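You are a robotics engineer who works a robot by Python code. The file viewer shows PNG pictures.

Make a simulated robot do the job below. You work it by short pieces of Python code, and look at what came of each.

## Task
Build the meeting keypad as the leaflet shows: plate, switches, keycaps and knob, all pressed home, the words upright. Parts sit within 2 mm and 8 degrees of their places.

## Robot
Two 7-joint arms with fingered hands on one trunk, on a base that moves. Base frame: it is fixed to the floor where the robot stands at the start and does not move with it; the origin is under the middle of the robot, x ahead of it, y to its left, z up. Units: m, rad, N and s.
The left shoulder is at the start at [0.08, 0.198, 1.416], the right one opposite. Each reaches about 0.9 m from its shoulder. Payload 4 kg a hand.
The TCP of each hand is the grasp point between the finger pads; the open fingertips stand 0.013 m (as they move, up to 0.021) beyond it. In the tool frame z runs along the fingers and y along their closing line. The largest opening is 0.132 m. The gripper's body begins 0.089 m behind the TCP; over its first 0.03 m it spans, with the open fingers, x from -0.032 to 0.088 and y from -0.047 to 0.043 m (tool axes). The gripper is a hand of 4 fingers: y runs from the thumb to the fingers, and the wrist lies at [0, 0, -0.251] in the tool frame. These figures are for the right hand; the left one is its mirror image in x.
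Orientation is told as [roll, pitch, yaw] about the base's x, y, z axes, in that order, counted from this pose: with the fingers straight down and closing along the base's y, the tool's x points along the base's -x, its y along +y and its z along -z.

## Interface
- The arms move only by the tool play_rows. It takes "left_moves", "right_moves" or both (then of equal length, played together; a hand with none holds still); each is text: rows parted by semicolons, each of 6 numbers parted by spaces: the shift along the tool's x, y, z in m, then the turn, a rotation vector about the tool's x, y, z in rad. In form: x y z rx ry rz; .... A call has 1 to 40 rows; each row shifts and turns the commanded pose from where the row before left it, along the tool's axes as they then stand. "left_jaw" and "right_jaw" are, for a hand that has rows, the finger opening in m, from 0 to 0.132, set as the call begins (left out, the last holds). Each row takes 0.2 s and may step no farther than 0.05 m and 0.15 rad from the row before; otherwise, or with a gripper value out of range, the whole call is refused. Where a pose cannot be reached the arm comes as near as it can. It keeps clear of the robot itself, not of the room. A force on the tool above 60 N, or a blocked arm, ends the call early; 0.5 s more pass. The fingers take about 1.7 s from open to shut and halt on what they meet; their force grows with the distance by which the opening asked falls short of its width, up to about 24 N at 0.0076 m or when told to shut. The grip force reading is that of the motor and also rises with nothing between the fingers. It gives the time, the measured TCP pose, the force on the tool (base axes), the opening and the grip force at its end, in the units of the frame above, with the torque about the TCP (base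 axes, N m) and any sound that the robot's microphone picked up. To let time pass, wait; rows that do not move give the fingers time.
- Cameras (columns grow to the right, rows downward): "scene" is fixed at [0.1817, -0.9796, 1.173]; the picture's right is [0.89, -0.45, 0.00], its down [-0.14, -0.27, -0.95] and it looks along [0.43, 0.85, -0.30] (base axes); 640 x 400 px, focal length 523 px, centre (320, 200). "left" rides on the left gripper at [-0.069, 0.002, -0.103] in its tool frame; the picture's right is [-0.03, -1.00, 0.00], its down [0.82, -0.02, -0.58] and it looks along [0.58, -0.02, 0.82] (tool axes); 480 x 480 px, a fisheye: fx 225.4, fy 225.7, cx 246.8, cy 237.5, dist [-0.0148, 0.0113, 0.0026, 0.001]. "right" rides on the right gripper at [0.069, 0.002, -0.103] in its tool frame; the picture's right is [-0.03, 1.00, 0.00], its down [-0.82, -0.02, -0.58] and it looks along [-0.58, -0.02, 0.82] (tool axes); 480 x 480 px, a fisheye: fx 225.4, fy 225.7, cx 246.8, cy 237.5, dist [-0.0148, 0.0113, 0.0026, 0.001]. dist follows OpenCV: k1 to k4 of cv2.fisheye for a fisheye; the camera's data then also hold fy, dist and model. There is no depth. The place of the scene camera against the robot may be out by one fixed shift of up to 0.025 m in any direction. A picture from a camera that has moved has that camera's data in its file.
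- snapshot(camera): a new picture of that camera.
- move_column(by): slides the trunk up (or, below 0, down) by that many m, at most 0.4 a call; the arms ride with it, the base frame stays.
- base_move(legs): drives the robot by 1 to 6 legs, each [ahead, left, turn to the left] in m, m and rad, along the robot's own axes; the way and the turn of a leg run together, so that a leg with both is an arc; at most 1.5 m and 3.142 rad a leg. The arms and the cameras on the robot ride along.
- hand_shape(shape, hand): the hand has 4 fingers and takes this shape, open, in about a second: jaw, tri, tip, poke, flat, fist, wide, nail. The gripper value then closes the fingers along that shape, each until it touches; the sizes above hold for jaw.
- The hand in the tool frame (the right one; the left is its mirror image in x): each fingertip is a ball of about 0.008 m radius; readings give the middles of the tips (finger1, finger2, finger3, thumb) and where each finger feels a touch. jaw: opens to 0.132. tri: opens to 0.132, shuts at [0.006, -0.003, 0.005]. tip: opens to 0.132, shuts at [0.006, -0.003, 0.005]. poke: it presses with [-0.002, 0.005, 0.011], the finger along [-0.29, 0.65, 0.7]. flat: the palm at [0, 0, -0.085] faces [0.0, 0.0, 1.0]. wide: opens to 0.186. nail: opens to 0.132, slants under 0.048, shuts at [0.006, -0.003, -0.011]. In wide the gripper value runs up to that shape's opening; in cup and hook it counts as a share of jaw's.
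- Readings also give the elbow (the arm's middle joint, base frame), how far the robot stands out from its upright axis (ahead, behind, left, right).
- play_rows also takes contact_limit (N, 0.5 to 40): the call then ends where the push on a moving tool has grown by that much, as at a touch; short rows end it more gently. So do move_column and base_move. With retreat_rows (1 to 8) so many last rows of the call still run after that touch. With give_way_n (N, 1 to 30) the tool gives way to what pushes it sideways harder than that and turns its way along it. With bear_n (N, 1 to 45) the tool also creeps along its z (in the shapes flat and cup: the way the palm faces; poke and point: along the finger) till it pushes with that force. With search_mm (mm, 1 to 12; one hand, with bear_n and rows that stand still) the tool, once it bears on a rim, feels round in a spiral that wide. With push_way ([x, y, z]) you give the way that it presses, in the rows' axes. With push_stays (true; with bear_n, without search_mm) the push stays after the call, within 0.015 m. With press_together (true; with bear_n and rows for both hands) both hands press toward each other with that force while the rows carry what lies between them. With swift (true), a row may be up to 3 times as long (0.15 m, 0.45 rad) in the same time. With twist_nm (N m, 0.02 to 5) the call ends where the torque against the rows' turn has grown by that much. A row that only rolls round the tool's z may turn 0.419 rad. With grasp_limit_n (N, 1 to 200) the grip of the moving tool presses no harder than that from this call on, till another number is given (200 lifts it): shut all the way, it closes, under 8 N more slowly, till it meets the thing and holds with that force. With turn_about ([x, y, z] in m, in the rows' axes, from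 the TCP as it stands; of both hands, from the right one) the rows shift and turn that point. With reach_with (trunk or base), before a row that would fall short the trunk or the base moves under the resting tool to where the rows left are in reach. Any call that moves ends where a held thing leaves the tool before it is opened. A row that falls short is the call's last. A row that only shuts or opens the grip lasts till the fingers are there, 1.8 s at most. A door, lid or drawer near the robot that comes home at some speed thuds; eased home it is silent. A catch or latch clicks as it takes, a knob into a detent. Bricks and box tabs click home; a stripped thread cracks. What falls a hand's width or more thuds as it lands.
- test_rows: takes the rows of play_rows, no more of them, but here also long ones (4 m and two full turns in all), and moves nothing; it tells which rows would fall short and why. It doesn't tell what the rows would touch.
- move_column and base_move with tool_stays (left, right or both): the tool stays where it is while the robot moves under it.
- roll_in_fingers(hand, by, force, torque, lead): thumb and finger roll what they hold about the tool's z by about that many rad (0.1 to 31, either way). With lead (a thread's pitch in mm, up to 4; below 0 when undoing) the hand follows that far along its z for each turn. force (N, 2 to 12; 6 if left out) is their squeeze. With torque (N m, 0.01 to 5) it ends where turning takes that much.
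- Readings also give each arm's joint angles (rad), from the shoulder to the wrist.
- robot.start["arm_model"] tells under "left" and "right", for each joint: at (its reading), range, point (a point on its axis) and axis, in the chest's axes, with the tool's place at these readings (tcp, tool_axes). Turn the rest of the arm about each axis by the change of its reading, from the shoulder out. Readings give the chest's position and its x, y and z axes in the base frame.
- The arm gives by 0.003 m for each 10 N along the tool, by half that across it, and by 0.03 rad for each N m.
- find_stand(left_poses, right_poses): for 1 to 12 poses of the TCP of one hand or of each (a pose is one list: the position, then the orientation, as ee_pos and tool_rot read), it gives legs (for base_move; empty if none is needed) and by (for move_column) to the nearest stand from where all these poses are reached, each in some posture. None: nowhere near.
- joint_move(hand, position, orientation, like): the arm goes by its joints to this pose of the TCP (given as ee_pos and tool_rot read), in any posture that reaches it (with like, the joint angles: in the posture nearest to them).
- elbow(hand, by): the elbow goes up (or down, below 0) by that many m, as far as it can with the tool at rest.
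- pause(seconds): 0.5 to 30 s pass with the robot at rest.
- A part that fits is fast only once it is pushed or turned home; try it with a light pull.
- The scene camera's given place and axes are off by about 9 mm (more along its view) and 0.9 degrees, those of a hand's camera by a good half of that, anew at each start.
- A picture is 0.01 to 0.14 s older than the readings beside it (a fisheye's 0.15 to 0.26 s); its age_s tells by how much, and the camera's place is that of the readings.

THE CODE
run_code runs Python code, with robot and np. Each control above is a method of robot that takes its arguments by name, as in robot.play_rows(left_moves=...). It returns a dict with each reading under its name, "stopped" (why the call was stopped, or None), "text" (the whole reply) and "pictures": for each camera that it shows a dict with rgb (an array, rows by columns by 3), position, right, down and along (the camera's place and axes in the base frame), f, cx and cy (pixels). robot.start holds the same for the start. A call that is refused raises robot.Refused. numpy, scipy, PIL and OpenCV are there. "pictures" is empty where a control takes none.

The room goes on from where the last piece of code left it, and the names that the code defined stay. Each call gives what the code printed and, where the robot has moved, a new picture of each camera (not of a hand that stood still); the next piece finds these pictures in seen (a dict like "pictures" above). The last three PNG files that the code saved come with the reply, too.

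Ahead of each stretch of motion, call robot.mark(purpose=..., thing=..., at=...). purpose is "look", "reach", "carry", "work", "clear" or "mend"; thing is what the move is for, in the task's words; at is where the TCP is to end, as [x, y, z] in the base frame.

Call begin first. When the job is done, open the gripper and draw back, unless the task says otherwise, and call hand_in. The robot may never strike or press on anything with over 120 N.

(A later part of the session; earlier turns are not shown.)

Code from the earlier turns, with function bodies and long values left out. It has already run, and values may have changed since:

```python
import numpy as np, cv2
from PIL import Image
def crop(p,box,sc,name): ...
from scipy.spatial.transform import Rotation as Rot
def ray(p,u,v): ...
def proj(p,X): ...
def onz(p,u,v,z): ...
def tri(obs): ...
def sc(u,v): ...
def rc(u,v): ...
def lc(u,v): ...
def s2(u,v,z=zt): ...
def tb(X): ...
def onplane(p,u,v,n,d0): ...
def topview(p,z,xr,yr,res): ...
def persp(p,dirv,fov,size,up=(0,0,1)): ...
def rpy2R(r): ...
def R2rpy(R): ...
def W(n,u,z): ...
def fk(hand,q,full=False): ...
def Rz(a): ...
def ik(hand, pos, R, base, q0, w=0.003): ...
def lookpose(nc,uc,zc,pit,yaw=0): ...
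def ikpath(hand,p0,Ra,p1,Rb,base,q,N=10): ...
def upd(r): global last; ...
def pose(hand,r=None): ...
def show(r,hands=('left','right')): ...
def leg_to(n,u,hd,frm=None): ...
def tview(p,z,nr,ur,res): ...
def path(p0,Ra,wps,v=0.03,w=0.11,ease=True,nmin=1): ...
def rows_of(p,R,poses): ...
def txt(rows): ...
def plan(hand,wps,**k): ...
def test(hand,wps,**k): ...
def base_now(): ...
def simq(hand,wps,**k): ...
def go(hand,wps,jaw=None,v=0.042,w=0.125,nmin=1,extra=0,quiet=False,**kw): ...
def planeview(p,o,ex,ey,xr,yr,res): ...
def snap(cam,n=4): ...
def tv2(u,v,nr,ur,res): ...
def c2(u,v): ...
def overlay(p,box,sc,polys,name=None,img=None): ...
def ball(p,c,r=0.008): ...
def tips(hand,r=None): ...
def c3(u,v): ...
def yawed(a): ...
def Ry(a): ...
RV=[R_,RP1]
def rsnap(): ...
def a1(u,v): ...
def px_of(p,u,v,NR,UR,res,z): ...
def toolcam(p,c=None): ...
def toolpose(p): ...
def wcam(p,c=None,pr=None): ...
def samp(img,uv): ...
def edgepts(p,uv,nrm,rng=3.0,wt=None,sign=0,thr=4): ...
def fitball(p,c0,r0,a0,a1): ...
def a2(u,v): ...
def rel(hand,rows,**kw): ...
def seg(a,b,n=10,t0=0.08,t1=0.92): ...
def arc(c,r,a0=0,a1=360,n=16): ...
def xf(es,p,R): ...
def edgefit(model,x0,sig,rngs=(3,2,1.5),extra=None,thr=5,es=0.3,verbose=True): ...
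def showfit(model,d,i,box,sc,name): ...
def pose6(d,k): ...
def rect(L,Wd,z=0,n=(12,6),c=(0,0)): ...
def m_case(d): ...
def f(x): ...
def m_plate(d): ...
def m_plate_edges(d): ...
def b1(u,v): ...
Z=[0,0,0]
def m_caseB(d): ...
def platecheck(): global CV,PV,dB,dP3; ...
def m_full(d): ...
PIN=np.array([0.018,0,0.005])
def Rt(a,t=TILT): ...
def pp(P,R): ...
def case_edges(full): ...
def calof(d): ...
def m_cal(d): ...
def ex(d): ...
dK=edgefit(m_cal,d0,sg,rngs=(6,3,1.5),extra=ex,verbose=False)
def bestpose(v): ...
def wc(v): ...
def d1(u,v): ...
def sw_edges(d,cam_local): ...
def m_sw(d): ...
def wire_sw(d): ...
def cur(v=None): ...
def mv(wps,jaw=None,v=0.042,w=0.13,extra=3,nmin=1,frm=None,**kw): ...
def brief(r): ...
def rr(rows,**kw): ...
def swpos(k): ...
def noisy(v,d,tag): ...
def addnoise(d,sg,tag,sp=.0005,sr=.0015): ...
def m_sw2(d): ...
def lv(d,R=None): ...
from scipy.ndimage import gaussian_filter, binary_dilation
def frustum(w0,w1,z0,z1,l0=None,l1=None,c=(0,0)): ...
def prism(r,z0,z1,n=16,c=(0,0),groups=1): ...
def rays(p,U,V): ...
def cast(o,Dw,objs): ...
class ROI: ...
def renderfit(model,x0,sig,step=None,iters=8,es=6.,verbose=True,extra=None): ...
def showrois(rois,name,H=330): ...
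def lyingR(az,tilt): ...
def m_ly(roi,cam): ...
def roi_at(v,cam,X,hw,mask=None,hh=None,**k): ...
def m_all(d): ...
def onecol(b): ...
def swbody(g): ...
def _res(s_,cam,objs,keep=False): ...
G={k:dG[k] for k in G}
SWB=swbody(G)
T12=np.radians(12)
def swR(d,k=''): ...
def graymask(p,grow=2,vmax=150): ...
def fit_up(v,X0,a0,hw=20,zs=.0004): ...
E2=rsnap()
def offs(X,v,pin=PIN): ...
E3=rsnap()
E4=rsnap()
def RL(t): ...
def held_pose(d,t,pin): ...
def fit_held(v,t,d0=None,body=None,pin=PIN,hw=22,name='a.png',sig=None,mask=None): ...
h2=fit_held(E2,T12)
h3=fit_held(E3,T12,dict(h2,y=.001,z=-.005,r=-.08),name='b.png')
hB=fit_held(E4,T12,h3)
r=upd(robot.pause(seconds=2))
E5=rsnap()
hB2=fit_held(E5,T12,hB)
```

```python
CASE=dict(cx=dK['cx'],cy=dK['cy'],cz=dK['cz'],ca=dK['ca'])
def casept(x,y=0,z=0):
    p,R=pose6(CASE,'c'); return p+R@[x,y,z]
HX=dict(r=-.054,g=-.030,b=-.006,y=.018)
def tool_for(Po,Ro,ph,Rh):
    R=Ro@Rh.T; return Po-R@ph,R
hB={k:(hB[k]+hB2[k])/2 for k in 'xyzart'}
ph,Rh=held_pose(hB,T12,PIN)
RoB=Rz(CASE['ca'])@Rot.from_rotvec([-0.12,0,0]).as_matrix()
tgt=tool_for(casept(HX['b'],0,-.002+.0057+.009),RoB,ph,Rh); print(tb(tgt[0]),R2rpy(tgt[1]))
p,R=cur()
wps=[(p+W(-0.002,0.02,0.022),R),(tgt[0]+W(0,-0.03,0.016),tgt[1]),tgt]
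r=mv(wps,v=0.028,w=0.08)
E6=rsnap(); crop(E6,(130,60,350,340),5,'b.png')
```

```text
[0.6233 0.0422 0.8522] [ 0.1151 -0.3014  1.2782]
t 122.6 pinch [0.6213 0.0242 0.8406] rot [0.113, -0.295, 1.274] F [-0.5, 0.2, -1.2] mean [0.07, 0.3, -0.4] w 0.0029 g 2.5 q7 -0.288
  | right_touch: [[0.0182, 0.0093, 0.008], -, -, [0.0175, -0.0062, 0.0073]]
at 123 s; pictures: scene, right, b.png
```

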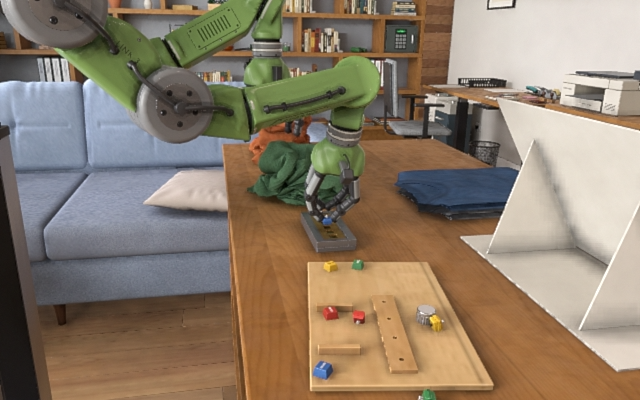

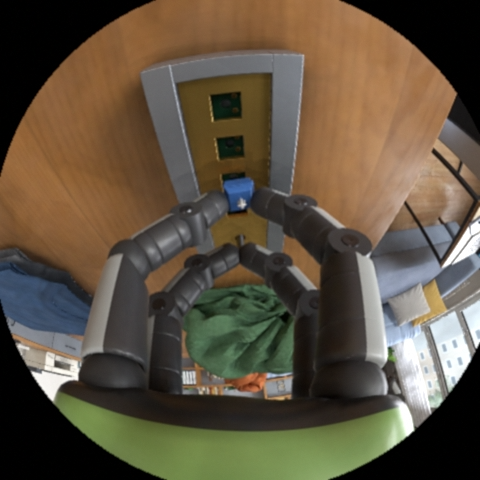

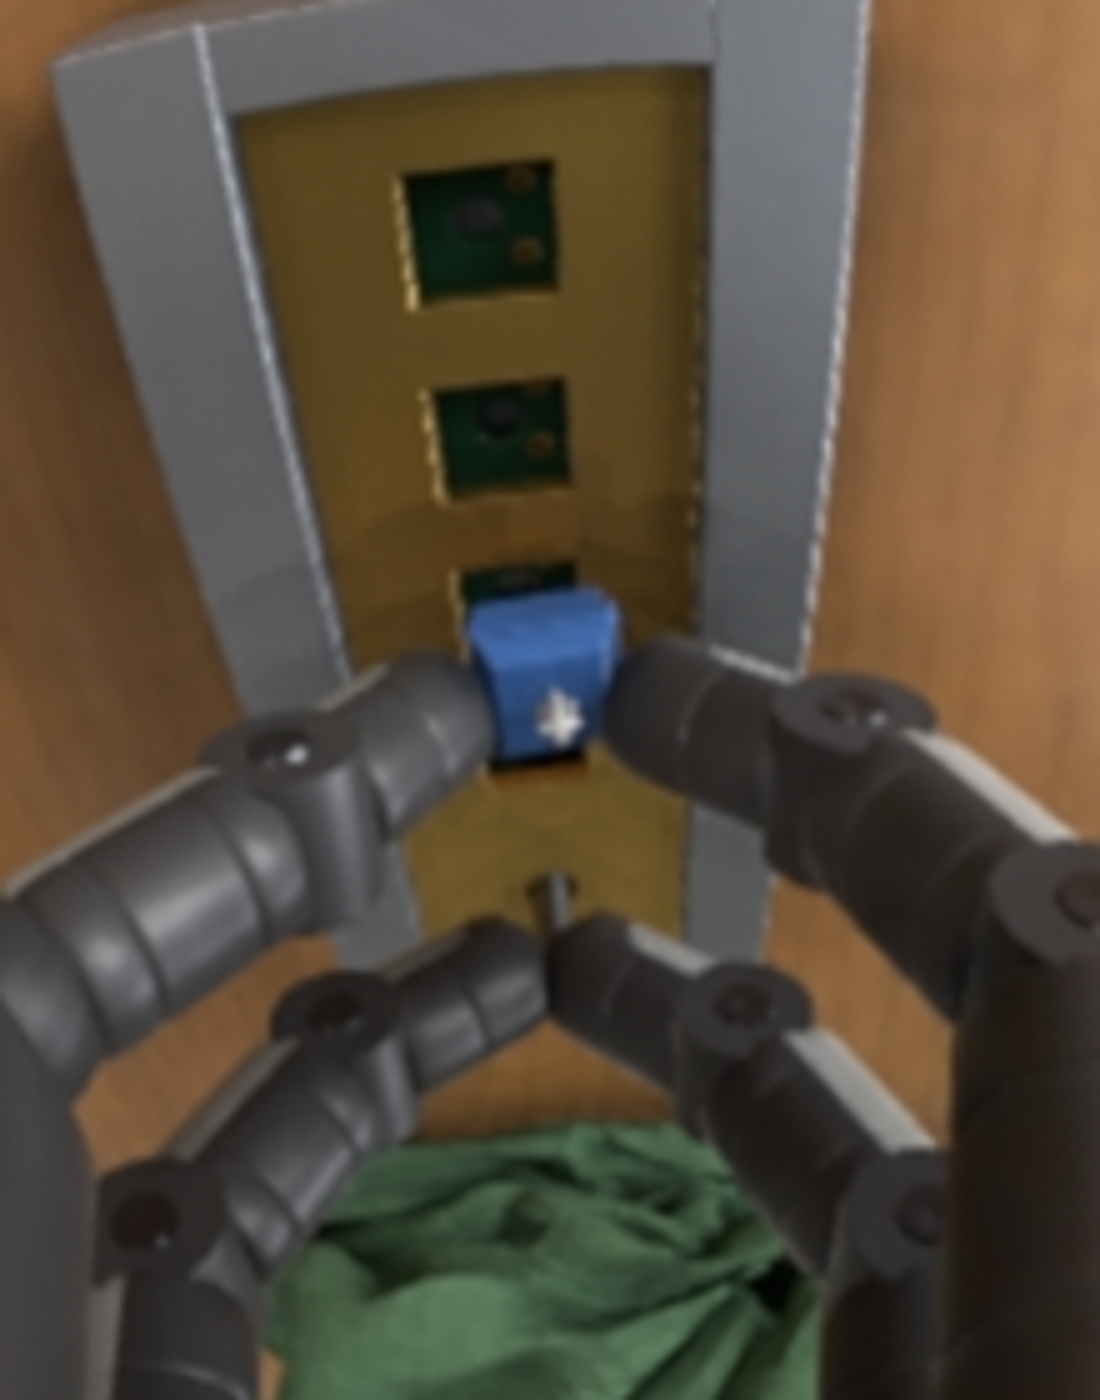

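```python
def locate(v,hand_mask,holes='rgby',verbose=True,name=None,upd_case=False):
    """case pose as seen from this picture, in the frame of the picture's tool pose estimate"""
    P,R=cur(v); c=wcam(v,None,(P,R)); p0,R0_=pose6(CASE,'c'); camx=(R0_.T@(c['position']-p0))
    es=[]; o=rect(.160,.072,n=(40,10)); es+=[o['pY'],o['mY']]
    i=rect(.141,.043,n=(24,8)); es+=[i['mX'] if camx[0]<0 else i['pX']]
    e2=[]
    for k in holes:
        h=rect(.014,.014,-.002,n=(4,5),c=(HX[k],0)); e2+=[h['mX'] if camx[0]<HX[k] else h['pX'],h['pY'],h['mY']]
    def keep(ess):
        out=[]
        for Pn,T in ess:
            uv=proj(c,Pn@R0_.T+p0).round().astype(int); ok=(uv>4).all(1)&(uv<475).all(1)&(np.hypot(*(uv-[247,238]).T)<240); uv=np.clip(uv,0,479)
            ok&=hand_mask[uv[:,1],uv[:,0]]
            if ok.any(): out.append((Pn[ok],T[ok]))
        return out
    es,e2=keep(es),keep(e2)
    def model(d): return [(c,xf(es+xf(e2,np.array([d['qx'],d['qy'],0]),np.eye(3)),*pose6(d,'c')))]
    d=edgefit(model,dict(CASE,cr=0,cp=0,qx=0,qy=0),dict(cx=.002,cy=.002,cz=.001,ca=.01,cr=.003,cp=.003,qx=.0004,qy=.0004),rngs=(5,3,2,1.5),verbose=verbose)
    if name: showfit(model,d,0,(120,30,360,290),4,name)
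    if upd_case: CASE.update({k:d[k] for k in CASE})
    return d
def hmask(vtray,box=(218,172,260,216),grow=5):
    m=graymask(vtray,grow); m[:175]=True; m[300:]=False
    if box: m[box[1]:box[3],box[0]:box[2]]=False
    return m
HM=hmask(E5)
def part_in_case(v,dc,ph,Rh):
    P,R=cur(v); pc,Rc=pose6(dc,'c'); return Rc.T@(P+R@ph-pc),Rc.T@R@Rh
dc=locate(E6,HM,name='b.png',upd_case=True)
hB3=fit_held(E6,T12,hB,mask=graymask(E5,1))
for h in (hB,hB3):
    X,Rr=part_in_case(E6,dc,*held_pose(h,T12,PIN)); print('origin',X*1e3,'base',(X+Rr@[0,0,-.005])*1e3,'rot deg',np.degrees(Rot.from_matrix(Rr).as_rotvec()))
```

```text
n 83 of 84 rms px 0.18 cx=606.57(0.06) cy=-140.05(0.06) cz=822.79(0.10) ca=1324.14(0.98) cr=-0.59(2.97) cp=-1.81(2.11) qx=-0.09(0.08) qy=0.26(0.06)
it 1 rms 6.0 x=-0.60(0.17) y=0.56(0.06) z=-5.87(0.21) a=-1.64(9.37) r=-234.29(9.35) t=58.67(13.00)
origin [-8.3992  1.8245 11.6663] base [-8.4408  1.2215  6.703 ] rot deg [-6.9294  0.4484 -0.4731]
origin [-8.4221  1.8074 12.0036] base [-8.3044  1.1809  7.0444] rot deg [-7.1779 -1.4592 -1.6968]
at 123 s; pictures: b.png, a.png
```

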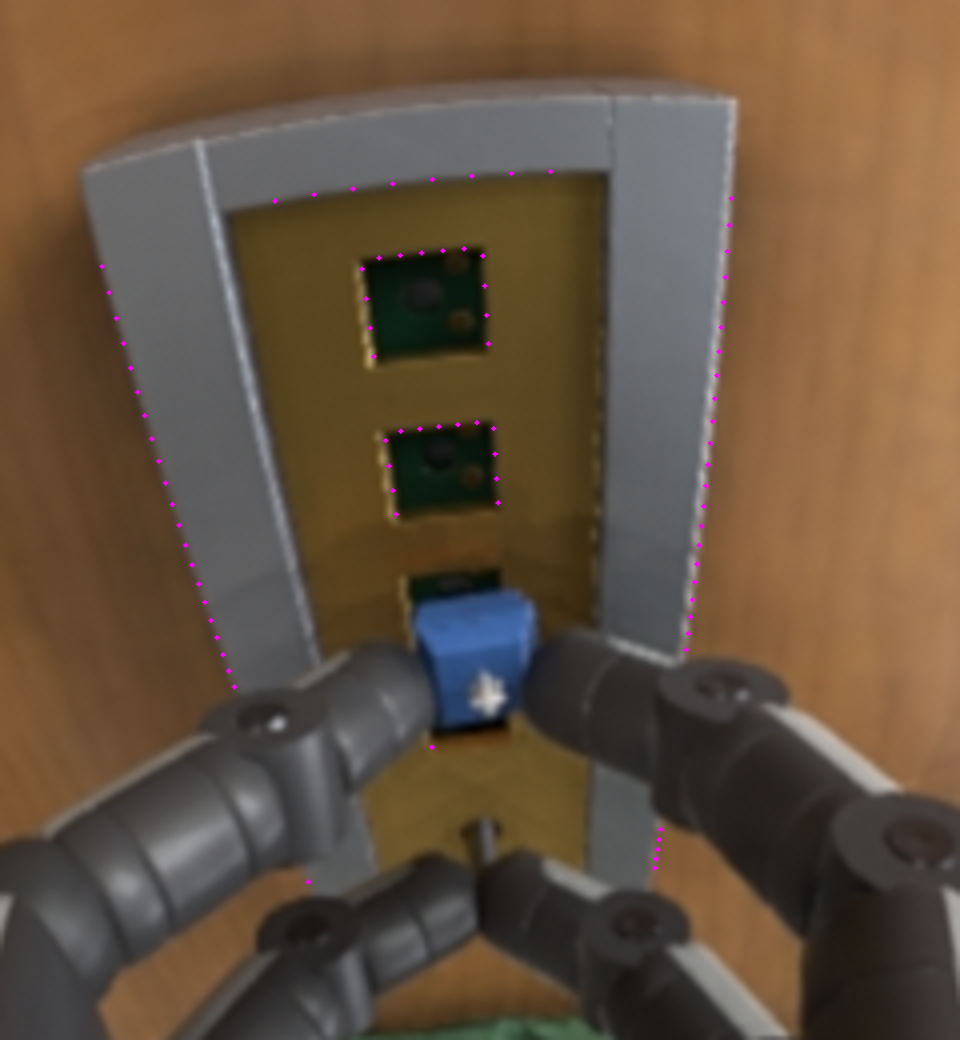

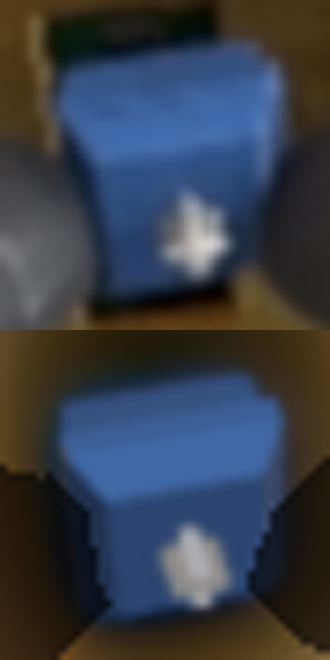

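```python
def cmove(steps,rot=None,about=None,extra=3,**kw):
    """steps in the case's axes (m); rot: rotation vector in case axes spread over the steps, about tool point 'about'"""
    P,R=cur(); Rc=Rz(CASE['ca']); poses=[]; a=P+R@(PIN if about is None else about); Rk=R; n=len(steps)
    for i,st in enumerate(steps):
        a=a+Rc@np.array(st,float)
        if rot is not None: Rk=Rot.from_rotvec(Rc@np.array(rot)*min(1,(i+1)/min(n,2))).as_matrix()@R
        poses.append((a-Rk@(PIN if about is None else about),Rk))
    return rr(rows_of(P,R,poses)+[np.zeros(6)]*extra,**kw)
hB={k:(2*hB[k]+hB3[k])/3 for k in 'xyzart'}; ph,Rh=held_pose(hB,T12,PIN)
r=cmove([[.0016,-.0007,-.003],[.0007,-.00035,-.003]],rot=[0,0,.015],about=ph)
E7=rsnap(); dc=locate(E7,HM)
def report(v,dc,h,t,pin=PIN,zb=-.005):
    X,Rr=part_in_case(v,dc,*held_pose(h,t,pin)); print('origin',X*1e3,'base',(X+Rr@[0,0,zb])*1e3,'rot deg',np.degrees(Rot.from_matrix(Rr).as_rotvec())); return X,Rr
report(E7,dc,hB,T12); crop(E7,(180,110,300,250),8,'b.png'); crop(snap('scene',6),(300,195,360,255),14,'c.png')
```

```text
t 123.7 pinch [0.6236 0.0285 0.8357] rot [0.115, -0.296, 1.29] F [-0.1, -0.1, 0.4] mean [0.13, 0.37, 0.32] w 0.0027 g 2.8 q7 -0.288
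  | right_touch: [[0.0181, 0.0087, 0.0076], -, -, [0.0176, -0.0057, 0.0065]]
n 82 of 86 rms px 0.21 cx=607.71(0.06) cy=-137.71(0.06) cz=823.70(0.10) ca=1326.43(1.03) cr=-0.65(2.96) cp=-2.70(2.04) qx=-0.08(0.07) qy=0.25(0.06)
origin [-6.6721 -0.0122  6.0201] base [-6.6515 -0.6105  1.0561] rot deg [-6.8732 -0.2459 -0.1558]
at 124 s; pictures: scene, right, b.png, c.png
```

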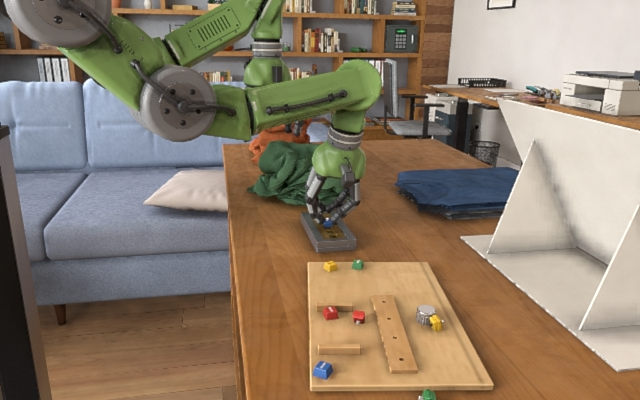

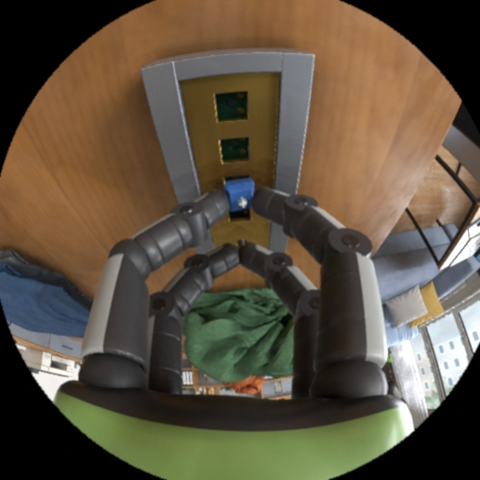

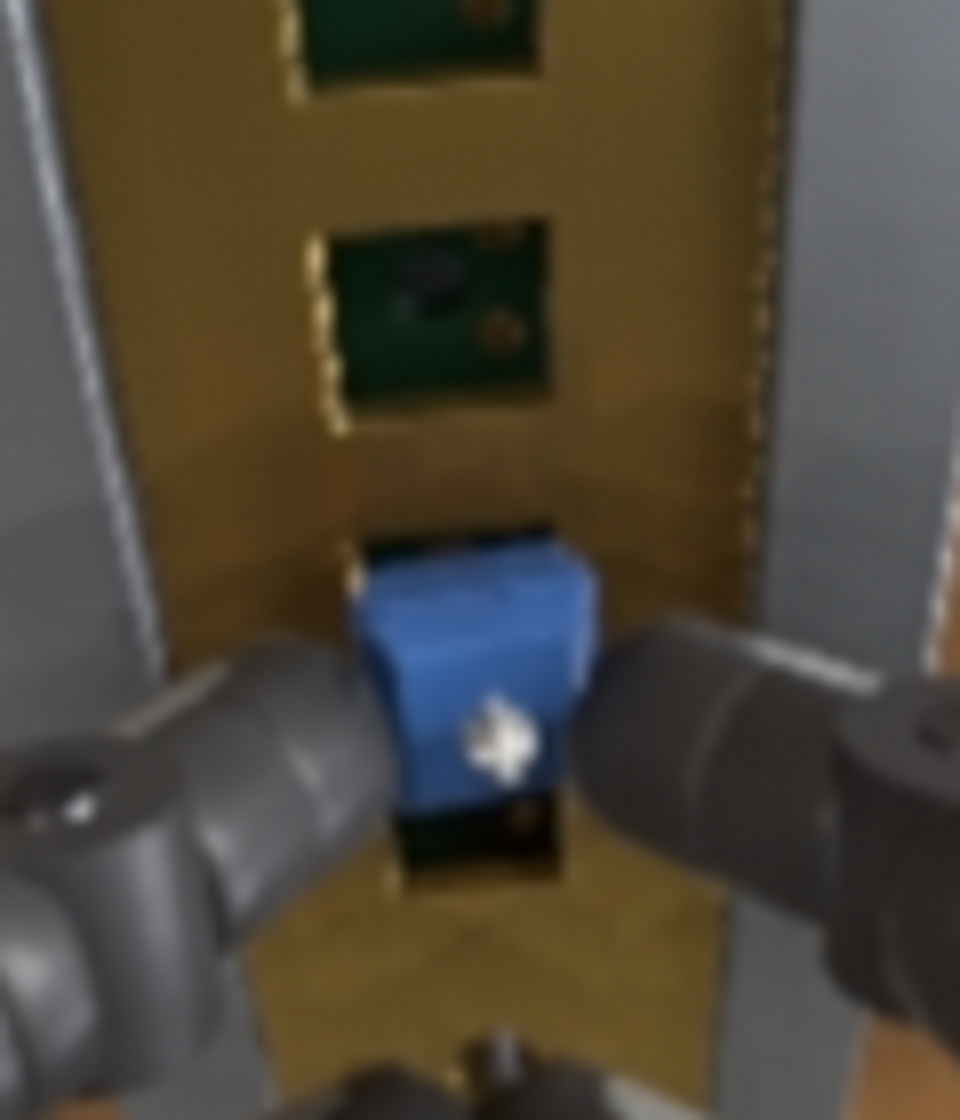

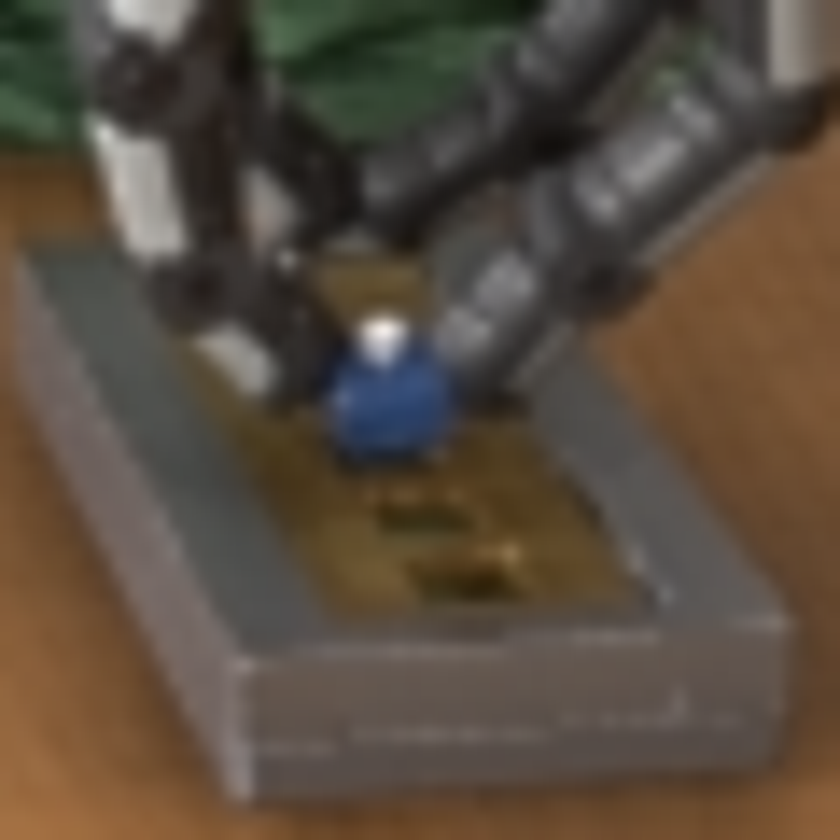

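```python
r=cmove([[.0006,.0007,-.001]],extra=3)
E8=rsnap(); dc=locate(E8,HM,verbose=False); X,Rr=report(E8,dc,hB,T12); e=np.array([HX['b'],0.00015])-(X+Rr@[0,0,-.005])[:2]; print('left to go',e*1e3)
if np.abs(e).max()<.0006:
    robot.mark(purpose='work',thing='blue switch',at=list(map(float,cur()[0]-[0,0,0.005])))
    r=cmove([[e[0]*.7,e[1]*.7,-.001]]+[[0,0,-.001]]*8,extra=0,contact_limit=2.5)
    E9=rsnap(); dc=locate(E9,HM,verbose=False); h=fit_held(E9,T12,hB,mask=graymask(E5,1)); report(E9,dc,h,T12)
crop(RV[-1],(180,110,300,250),8,'b.png'); crop(snap('scene',6),(300,195,360,255),14,'c.png')
```

```text
t 124.6 pinch [0.6226 0.0293 0.8342] rot [0.115, -0.295, 1.288] F [0.9, -0.1, 1.9] mean [1.15, 0.12, 1.27] w 0.003 g 3.1 q7 -0.283
  | right_touch: [[0.0182, 0.0085, 0.0074], -, -, [0.0175, -0.0054, 0.0069]]
origin [-5.8368  0.4757  4.8115] base [-5.8181 -0.1204 -0.1528] rot deg [-6.8463 -0.2251 -0.1698]
left to go [-0.1819  0.2704]
t 126.0 pinch [0.6226 0.0303 0.8339] rot [0.115, -0.295, 1.288] F [1.0, 0.3, 0.8] mean None w 0.003 g 3.3 q7 -0.281
  | right_touch: [[0.0173, 0.0093, 0.0067], -, -, [0.0184, -0.0057, 0.0067]]
  | stopped in row 4 (right hand): the force on the tool changed by as much as was asked; the commanded pose now lies on the row's line, as far along as the tool got
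it 6 rms 5.0 x=-1.45(0.15) y=1.01(0.08) z=-5.26(0.21) a=-6.47(11.08) r=-327.14(12.75) t=161.63(14.27)
origin [-0.189   0.8168  4.7918] base [-0.5854 -0.2417 -0.0787] rot deg [-12.2802   4.4626  -1.1071]
at 126 s; pictures: scene, a.png, b.png, c.png
```

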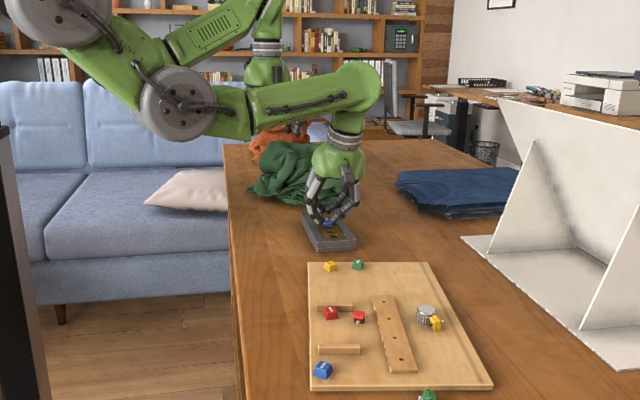

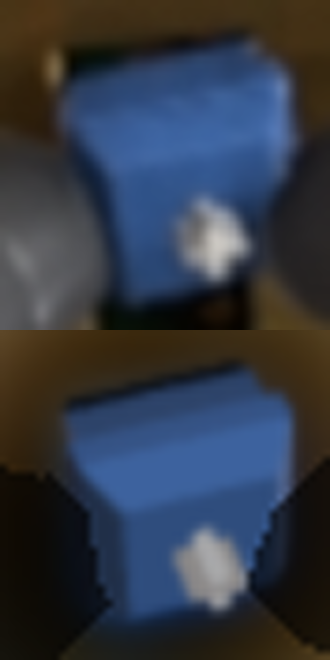

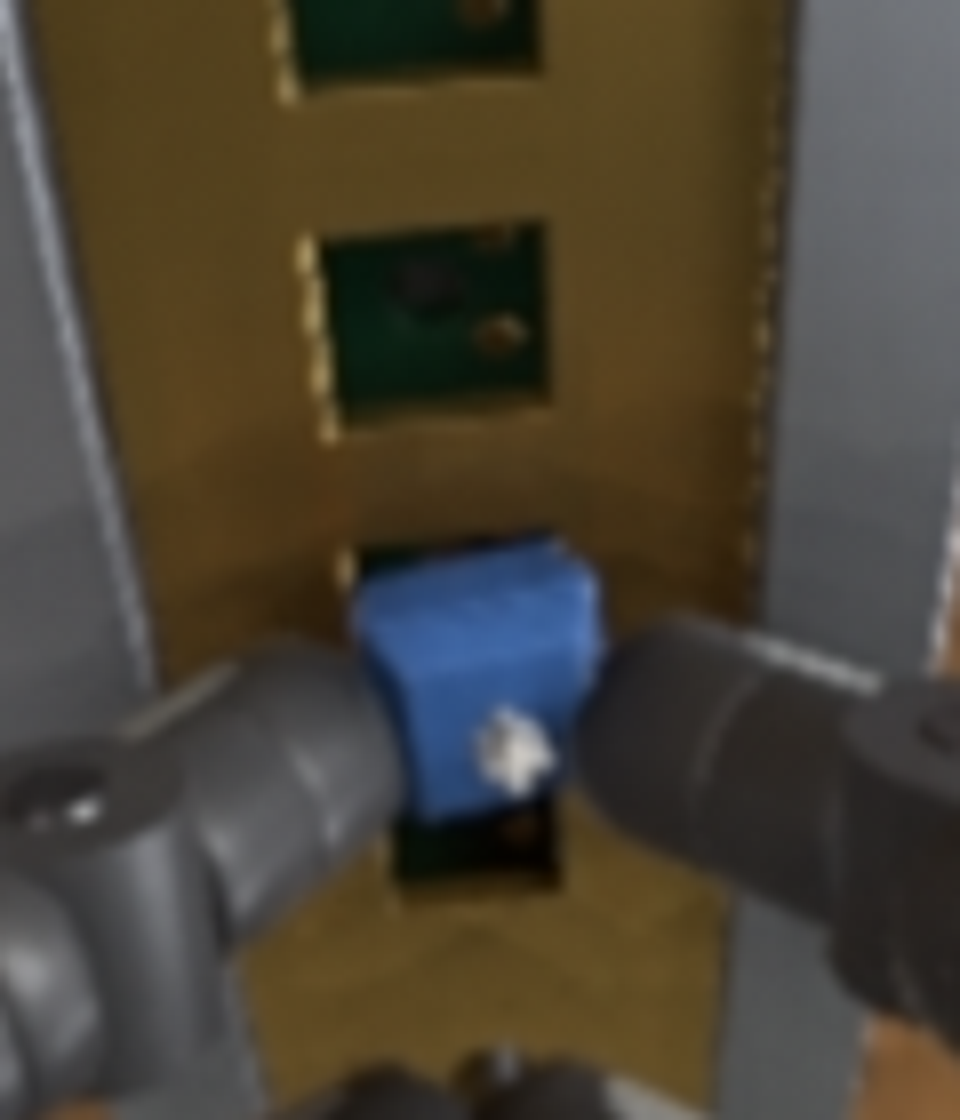

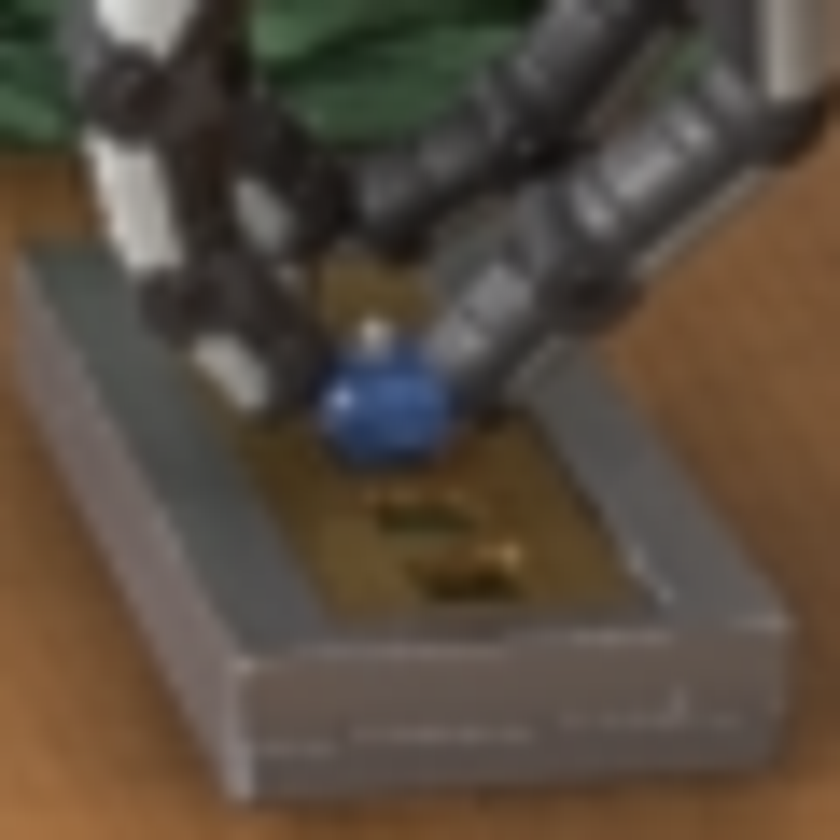

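```python
def wire(g=None):
    g=g or G; sq=np.array([[1,1,0],[1,-1,0],[-1,-1,0],[-1,1,0],[1,1,0]])
    return [sq*w/2+[0,0,h] for w,h in ((g['wb0'],-g['hb']),(g['wf'],0),(g['wt'],g['ht']))]
def locate(v,hand_mask,holes='rgby',verbose=True,name=None,upd_case=False):
    P,R=cur(v); c=wcam(v,None,(P,R)); p0,R0_=pose6(CASE,'c'); camx=(R0_.T@(c['position']-p0))
    es=[]; o=rect(.160,.072,n=(40,10)); es+=[o['pY'],o['mY']]
    i=rect(.141,.043,n=(24,10)); es+=[i['mX'] if camx[0]<0 else i['pX']]
    e2=[]
    for k in holes:
        h=rect(.014,.014,-.002,n=(4,5),c=(HX[k],0)); e2+=[h['mX'] if camx[0]<HX[k] else h['pX'],h['pY'],h['mY']]
    def keep(ess):
        out=[]
        for Pn,T in ess:
            uv=proj(c,Pn@R0_.T+p0).round().astype(int); ok=(uv>4).all(1)&(uv<475).all(1)&(np.hypot(*(uv-[247,238]).T)<240); uv=np.clip(uv,0,479)
            ok&=hand_mask[uv[:,1],uv[:,0]]
            if ok.any(): out.append((Pn[ok],T[ok]))
        return out
    es,e2=keep(es),keep(e2)
    def model(d): return [(c,xf(es+xf(e2,np.array([d['qx'],d['qy'],0]),np.eye(3)),*pose6(d,'c')))]
    # coarse search on edge strength
    Pn=np.vstack([e[0] for e in es+e2]); T=np.vstack([e[1] for e in es+e2]); im=gaussian_filter(v['rgb'].astype(float),(.7,.7,0)); gy,gx=np.gradient(im,axis=(0,1)); best=(-1,None)
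    uv=proj(c,Pn@R0_.T+p0); t=proj(c,(Pn+T*1e-4)@R0_.T+p0)-uv; t/=np.linalg.norm(t,axis=1)[:,None]; nr=t[:,::-1]*[1,-1]
    g=np.arange(-.005,.0051,.0005)
    for dz in np.arange(-.002,.0021,.001):
        Dd=np.stack(np.meshgrid(g,g,[dz]),-1).reshape(-1,3); uv=np.clip(proj(c,(Pn[None]+Dd[:,None])@R0_.T+p0).round().astype(int),0,479)
        sc=np.sqrt(np.linalg.norm(gx[uv[...,1],uv[...,0]]*nr[None,:,:1]+gy[uv[...,1],uv[...,0]]*nr[None,:,1:],axis=-1)).mean(1); j=sc.argmax()
        if sc[j]>best[0]: best=(sc[j],Dd[j])
    p1=p0+R0_@best[1]
    d=edgefit(model,dict(cx=p1[0],cy=p1[1],cz=p1[2],ca=CASE['ca'],cr=0,cp=0,qx=0,qy=0),dict(cx=.002,cy=.002,cz=.0015,ca=.01,cr=.003,cp=.003,qx=.0004,qy=.0004),rngs=(2.5,2,1.5),verbose=verbose)
    if name: showfit(model,d,0,(120,30,360,290),4,name)
    if upd_case: CASE.update({k:d[k] for k in CASE})
    return d
ims=[]
for v,hh in ((E7,hB),(E8,None),(E9,h)):
    dc=locate(v,HM); hh=hh or fit_held(v,T12,hB,mask=graymask(E5,1)); report(v,dc,hh,T12)
    P,R=cur(v); c=wcam(v,None,(P,R)); p_,R_h=held_pose(hh,T12,PIN); pc,Rc=pose6(dc,'c')
    sq=np.array([[1,1,0],[1,-1,0],[-1,-1,0],[-1,1,0],[1,1,0]])*.007+[HX['b'],0,-.002]
    ims.append(overlay(c,(215,168,265,222),10,[(q@(R@R_h).T+P+R@p_) for q in wire()[:1]]+[(sq@Rc.T+pc,(0,255,255))]))
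    print(toolpose(v)[0],v['tcp'])
Image.fromarray(np.hstack(ims)).save('b.png')
LL=snap('left',6); crop(LL,(215,240,300,325),10,'c.png')
```

```text
n 84 of 88 rms px 0.21 cx=607.72(0.06) cy=-137.72(0.05) cz=823.71(0.10) ca=1326.30(1.03) cr=-0.55(2.96) cp=-2.87(2.05) qx=-0.07(0.07) qy=0.25(0.06)
origin [-6.6599 -0.006   6.011 ] base [-6.6401 -0.6048  1.047 ] rot deg [-6.8788 -0.2363 -0.1482]
[ 0.6129 -0.1292  0.8461] [ 0.6116 -0.1297  0.8454]
n 83 of 86 rms px 0.21 cx=607.27(0.06) cy=-137.71(0.05) cz=823.34(0.11) ca=1325.99(1.01) cr=-0.66(2.96) cp=-1.14(2.15) qx=-0.07(0.07) qy=0.28(0.06)
it 5 rms 5.1 x=-1.99(0.14) y=0.57(0.07) z=-4.93(0.21) a=-23.32(9.84) r=-322.35(11.48) t=162.56(14.31)
origin [-7.3241  0.3843  5.8389] base [-7.7538 -0.6346  0.9627] rot deg [-11.8627   4.7507  -2.0774]
[ 0.6116 -0.1284  0.8436] [ 0.6115 -0.1286  0.8447]
n 85 of 90 rms px 0.19 cx=607.47(0.06) cy=-136.82(0.05) cz=823.87(0.10) ca=1325.19(1.01) cr=-0.75(2.96) cp=-0.68(2.08) qx=-0.03(0.07) qy=0.27(0.06)
origin [-6.6338  0.7999  4.8253] base [-7.025  -0.2561 -0.0462] rot deg [-12.2502   4.4002  -1.1302]
[ 0.6128 -0.1275  0.8444] [ 0.6109 -0.1276  0.8434]
at 126 s; pictures: a.png, b.png, c.png
```

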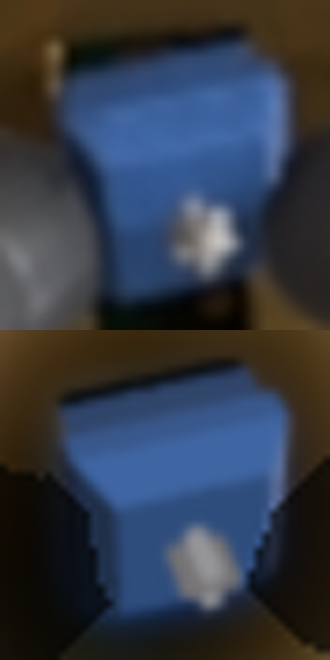

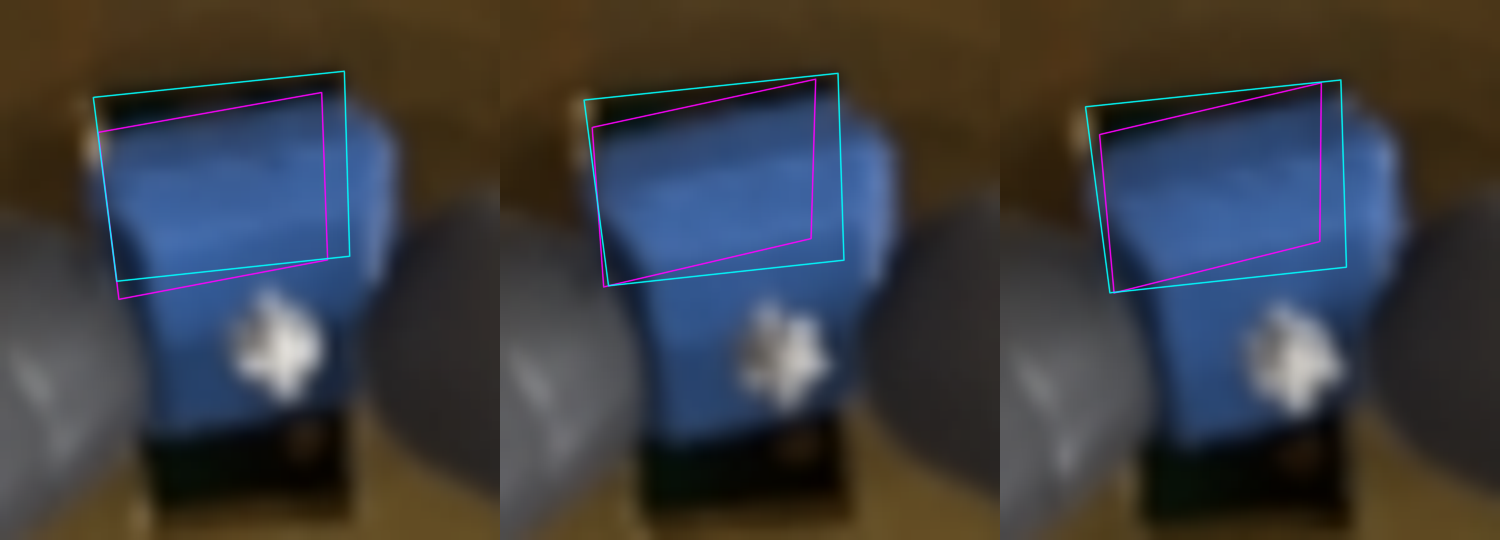

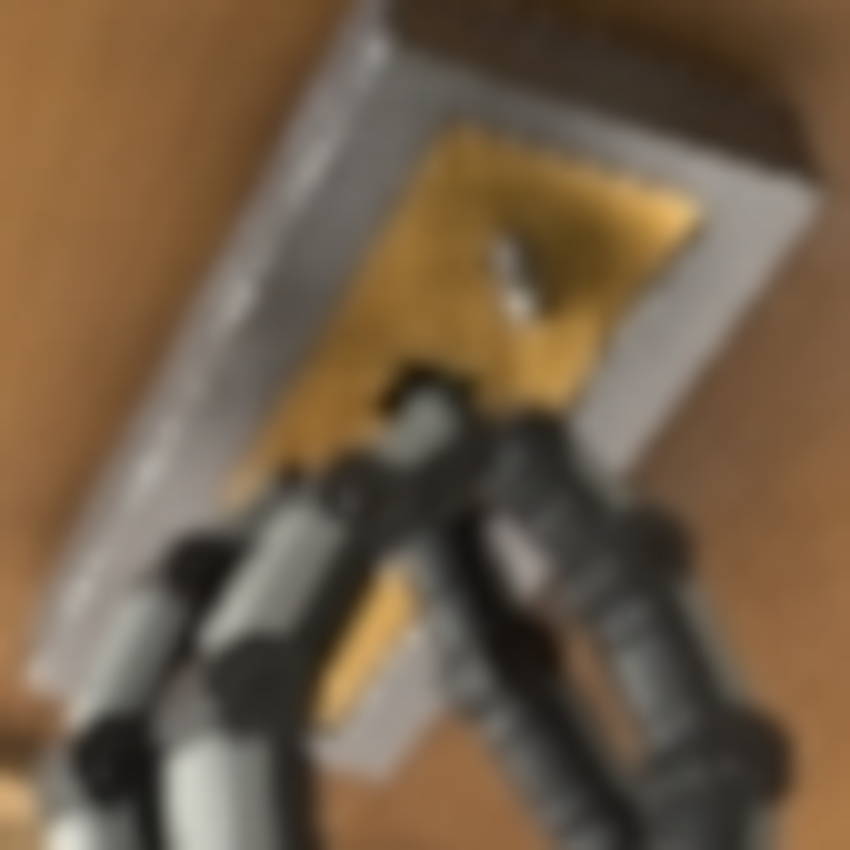

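```python
r=cmove([[.0002,0,.0008],[.0006,.0002,0]]+[[0,0,-.0006]]*5,extra=0,contact_limit=2)
E10=rsnap(); dc=locate(E10,HM,verbose=False); h=fit_held(E10,T12,h,mask=graymask(E5,1)); report(E10,dc,h,T12)
Image.fromarray(np.hstack([overlay(v,(205,160,275,230),10,[]) for v in (E9,E10)])).save('b.png')
```

```text
t 127.6 pinch [0.6223 0.0307 0.8342] rot [0.115, -0.295, 1.288] F [1.3, 1.0, 0.3] mean None w 0.003 g 3.2 q7 -0.281
  | right_touch: [[0.0173, 0.0092, 0.0074], -, -, [0.0182, -0.0051, 0.0072]]
  | stopped in row 6 (right hand): the force on the tool changed by as much as was asked; the commanded pose now lies on the row's line, as far along as the tool got
it 4 rms 5.0 x=-2.01(0.19) y=0.73(0.07) z=-4.05(0.23) a=-3.46(8.61) r=-354.55(10.37) t=107.88(11.48)
origin [-6.9257  0.7255  6.3313] base [-7.0517 -0.4735  1.4789] rot deg [-13.8903   1.3203  -1.1321]
at 128 s; pictures: scene, a.png, b.png
```

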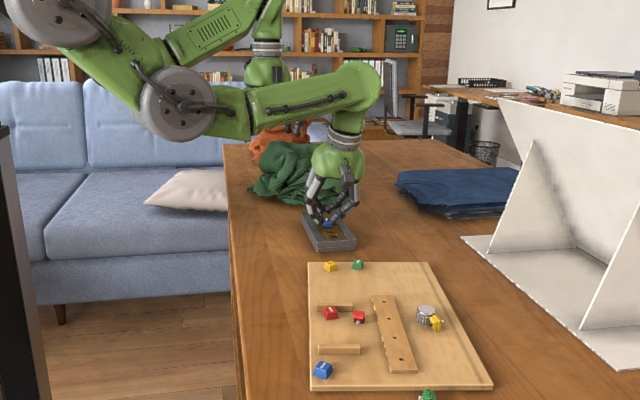

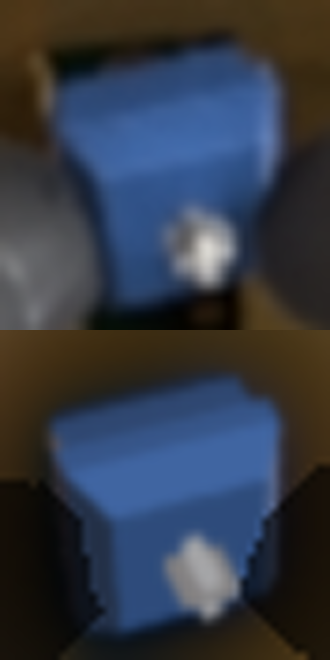

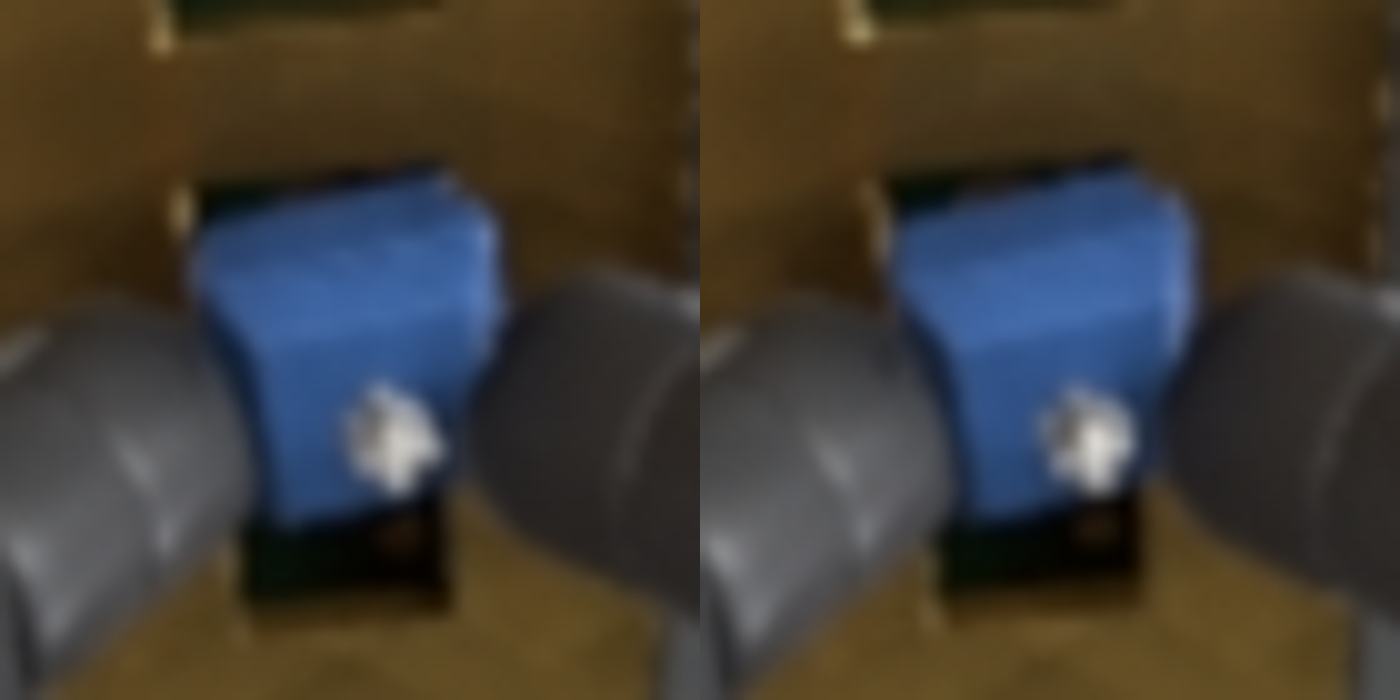

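```python
r=rr([Z]*4,right_jaw=0.02)
E11=rsnap(); dc=locate(E11,HM,verbose=False)
def fit_in_case(v,dc,d0,body=None,mask=None,hw=22,sig=None,name='a.png',others=()):
    c=wcam(v,None,cur(v)); pc,Rc=pose6(dc,'c'); body=body or SWB
    roi=roi_at(v,c,pc+Rc@[d0['x'],d0['y'],d0['z']+.002],hw,mask,blur=.65)
    holes=[([onecol(frustum(.014,.014,-.0021,-.002,c=(HX[k],0))) for k in 'rgby'],pc,Rc)]
    d=renderfit(lambda d:[(roi,c,[(body,pc+Rc@[d['x'],d['y'],d['z']],Rc@swR(d))]+holes+[(b,pc+Rc@p,Rc) for b,p in others])],d0,sig or dict(x=.001,y=.001,z=.003,a=.1,r=.15,t=.15),iters=10)
    showrois([roi],name); return d
crop(E11,(180,130,300,250),8,'b.png'); crop(snap('scene',6),(300,195,360,255),14,'c.png')
```

```text
t 129.5 pinch [0.6226 0.0292 0.8349] rot [0.115, -0.295, 1.286] F [-0.1, 0.0, 1.7] mean [-0.27, 0.02, 1.1] w 0.0205 g 0.0 q7 -0.281
  | right_touch: [-, -, -, [0.0242, -0.0222, 0.0125]]
at 130 s; pictures: scene, right, b.png, c.png
```

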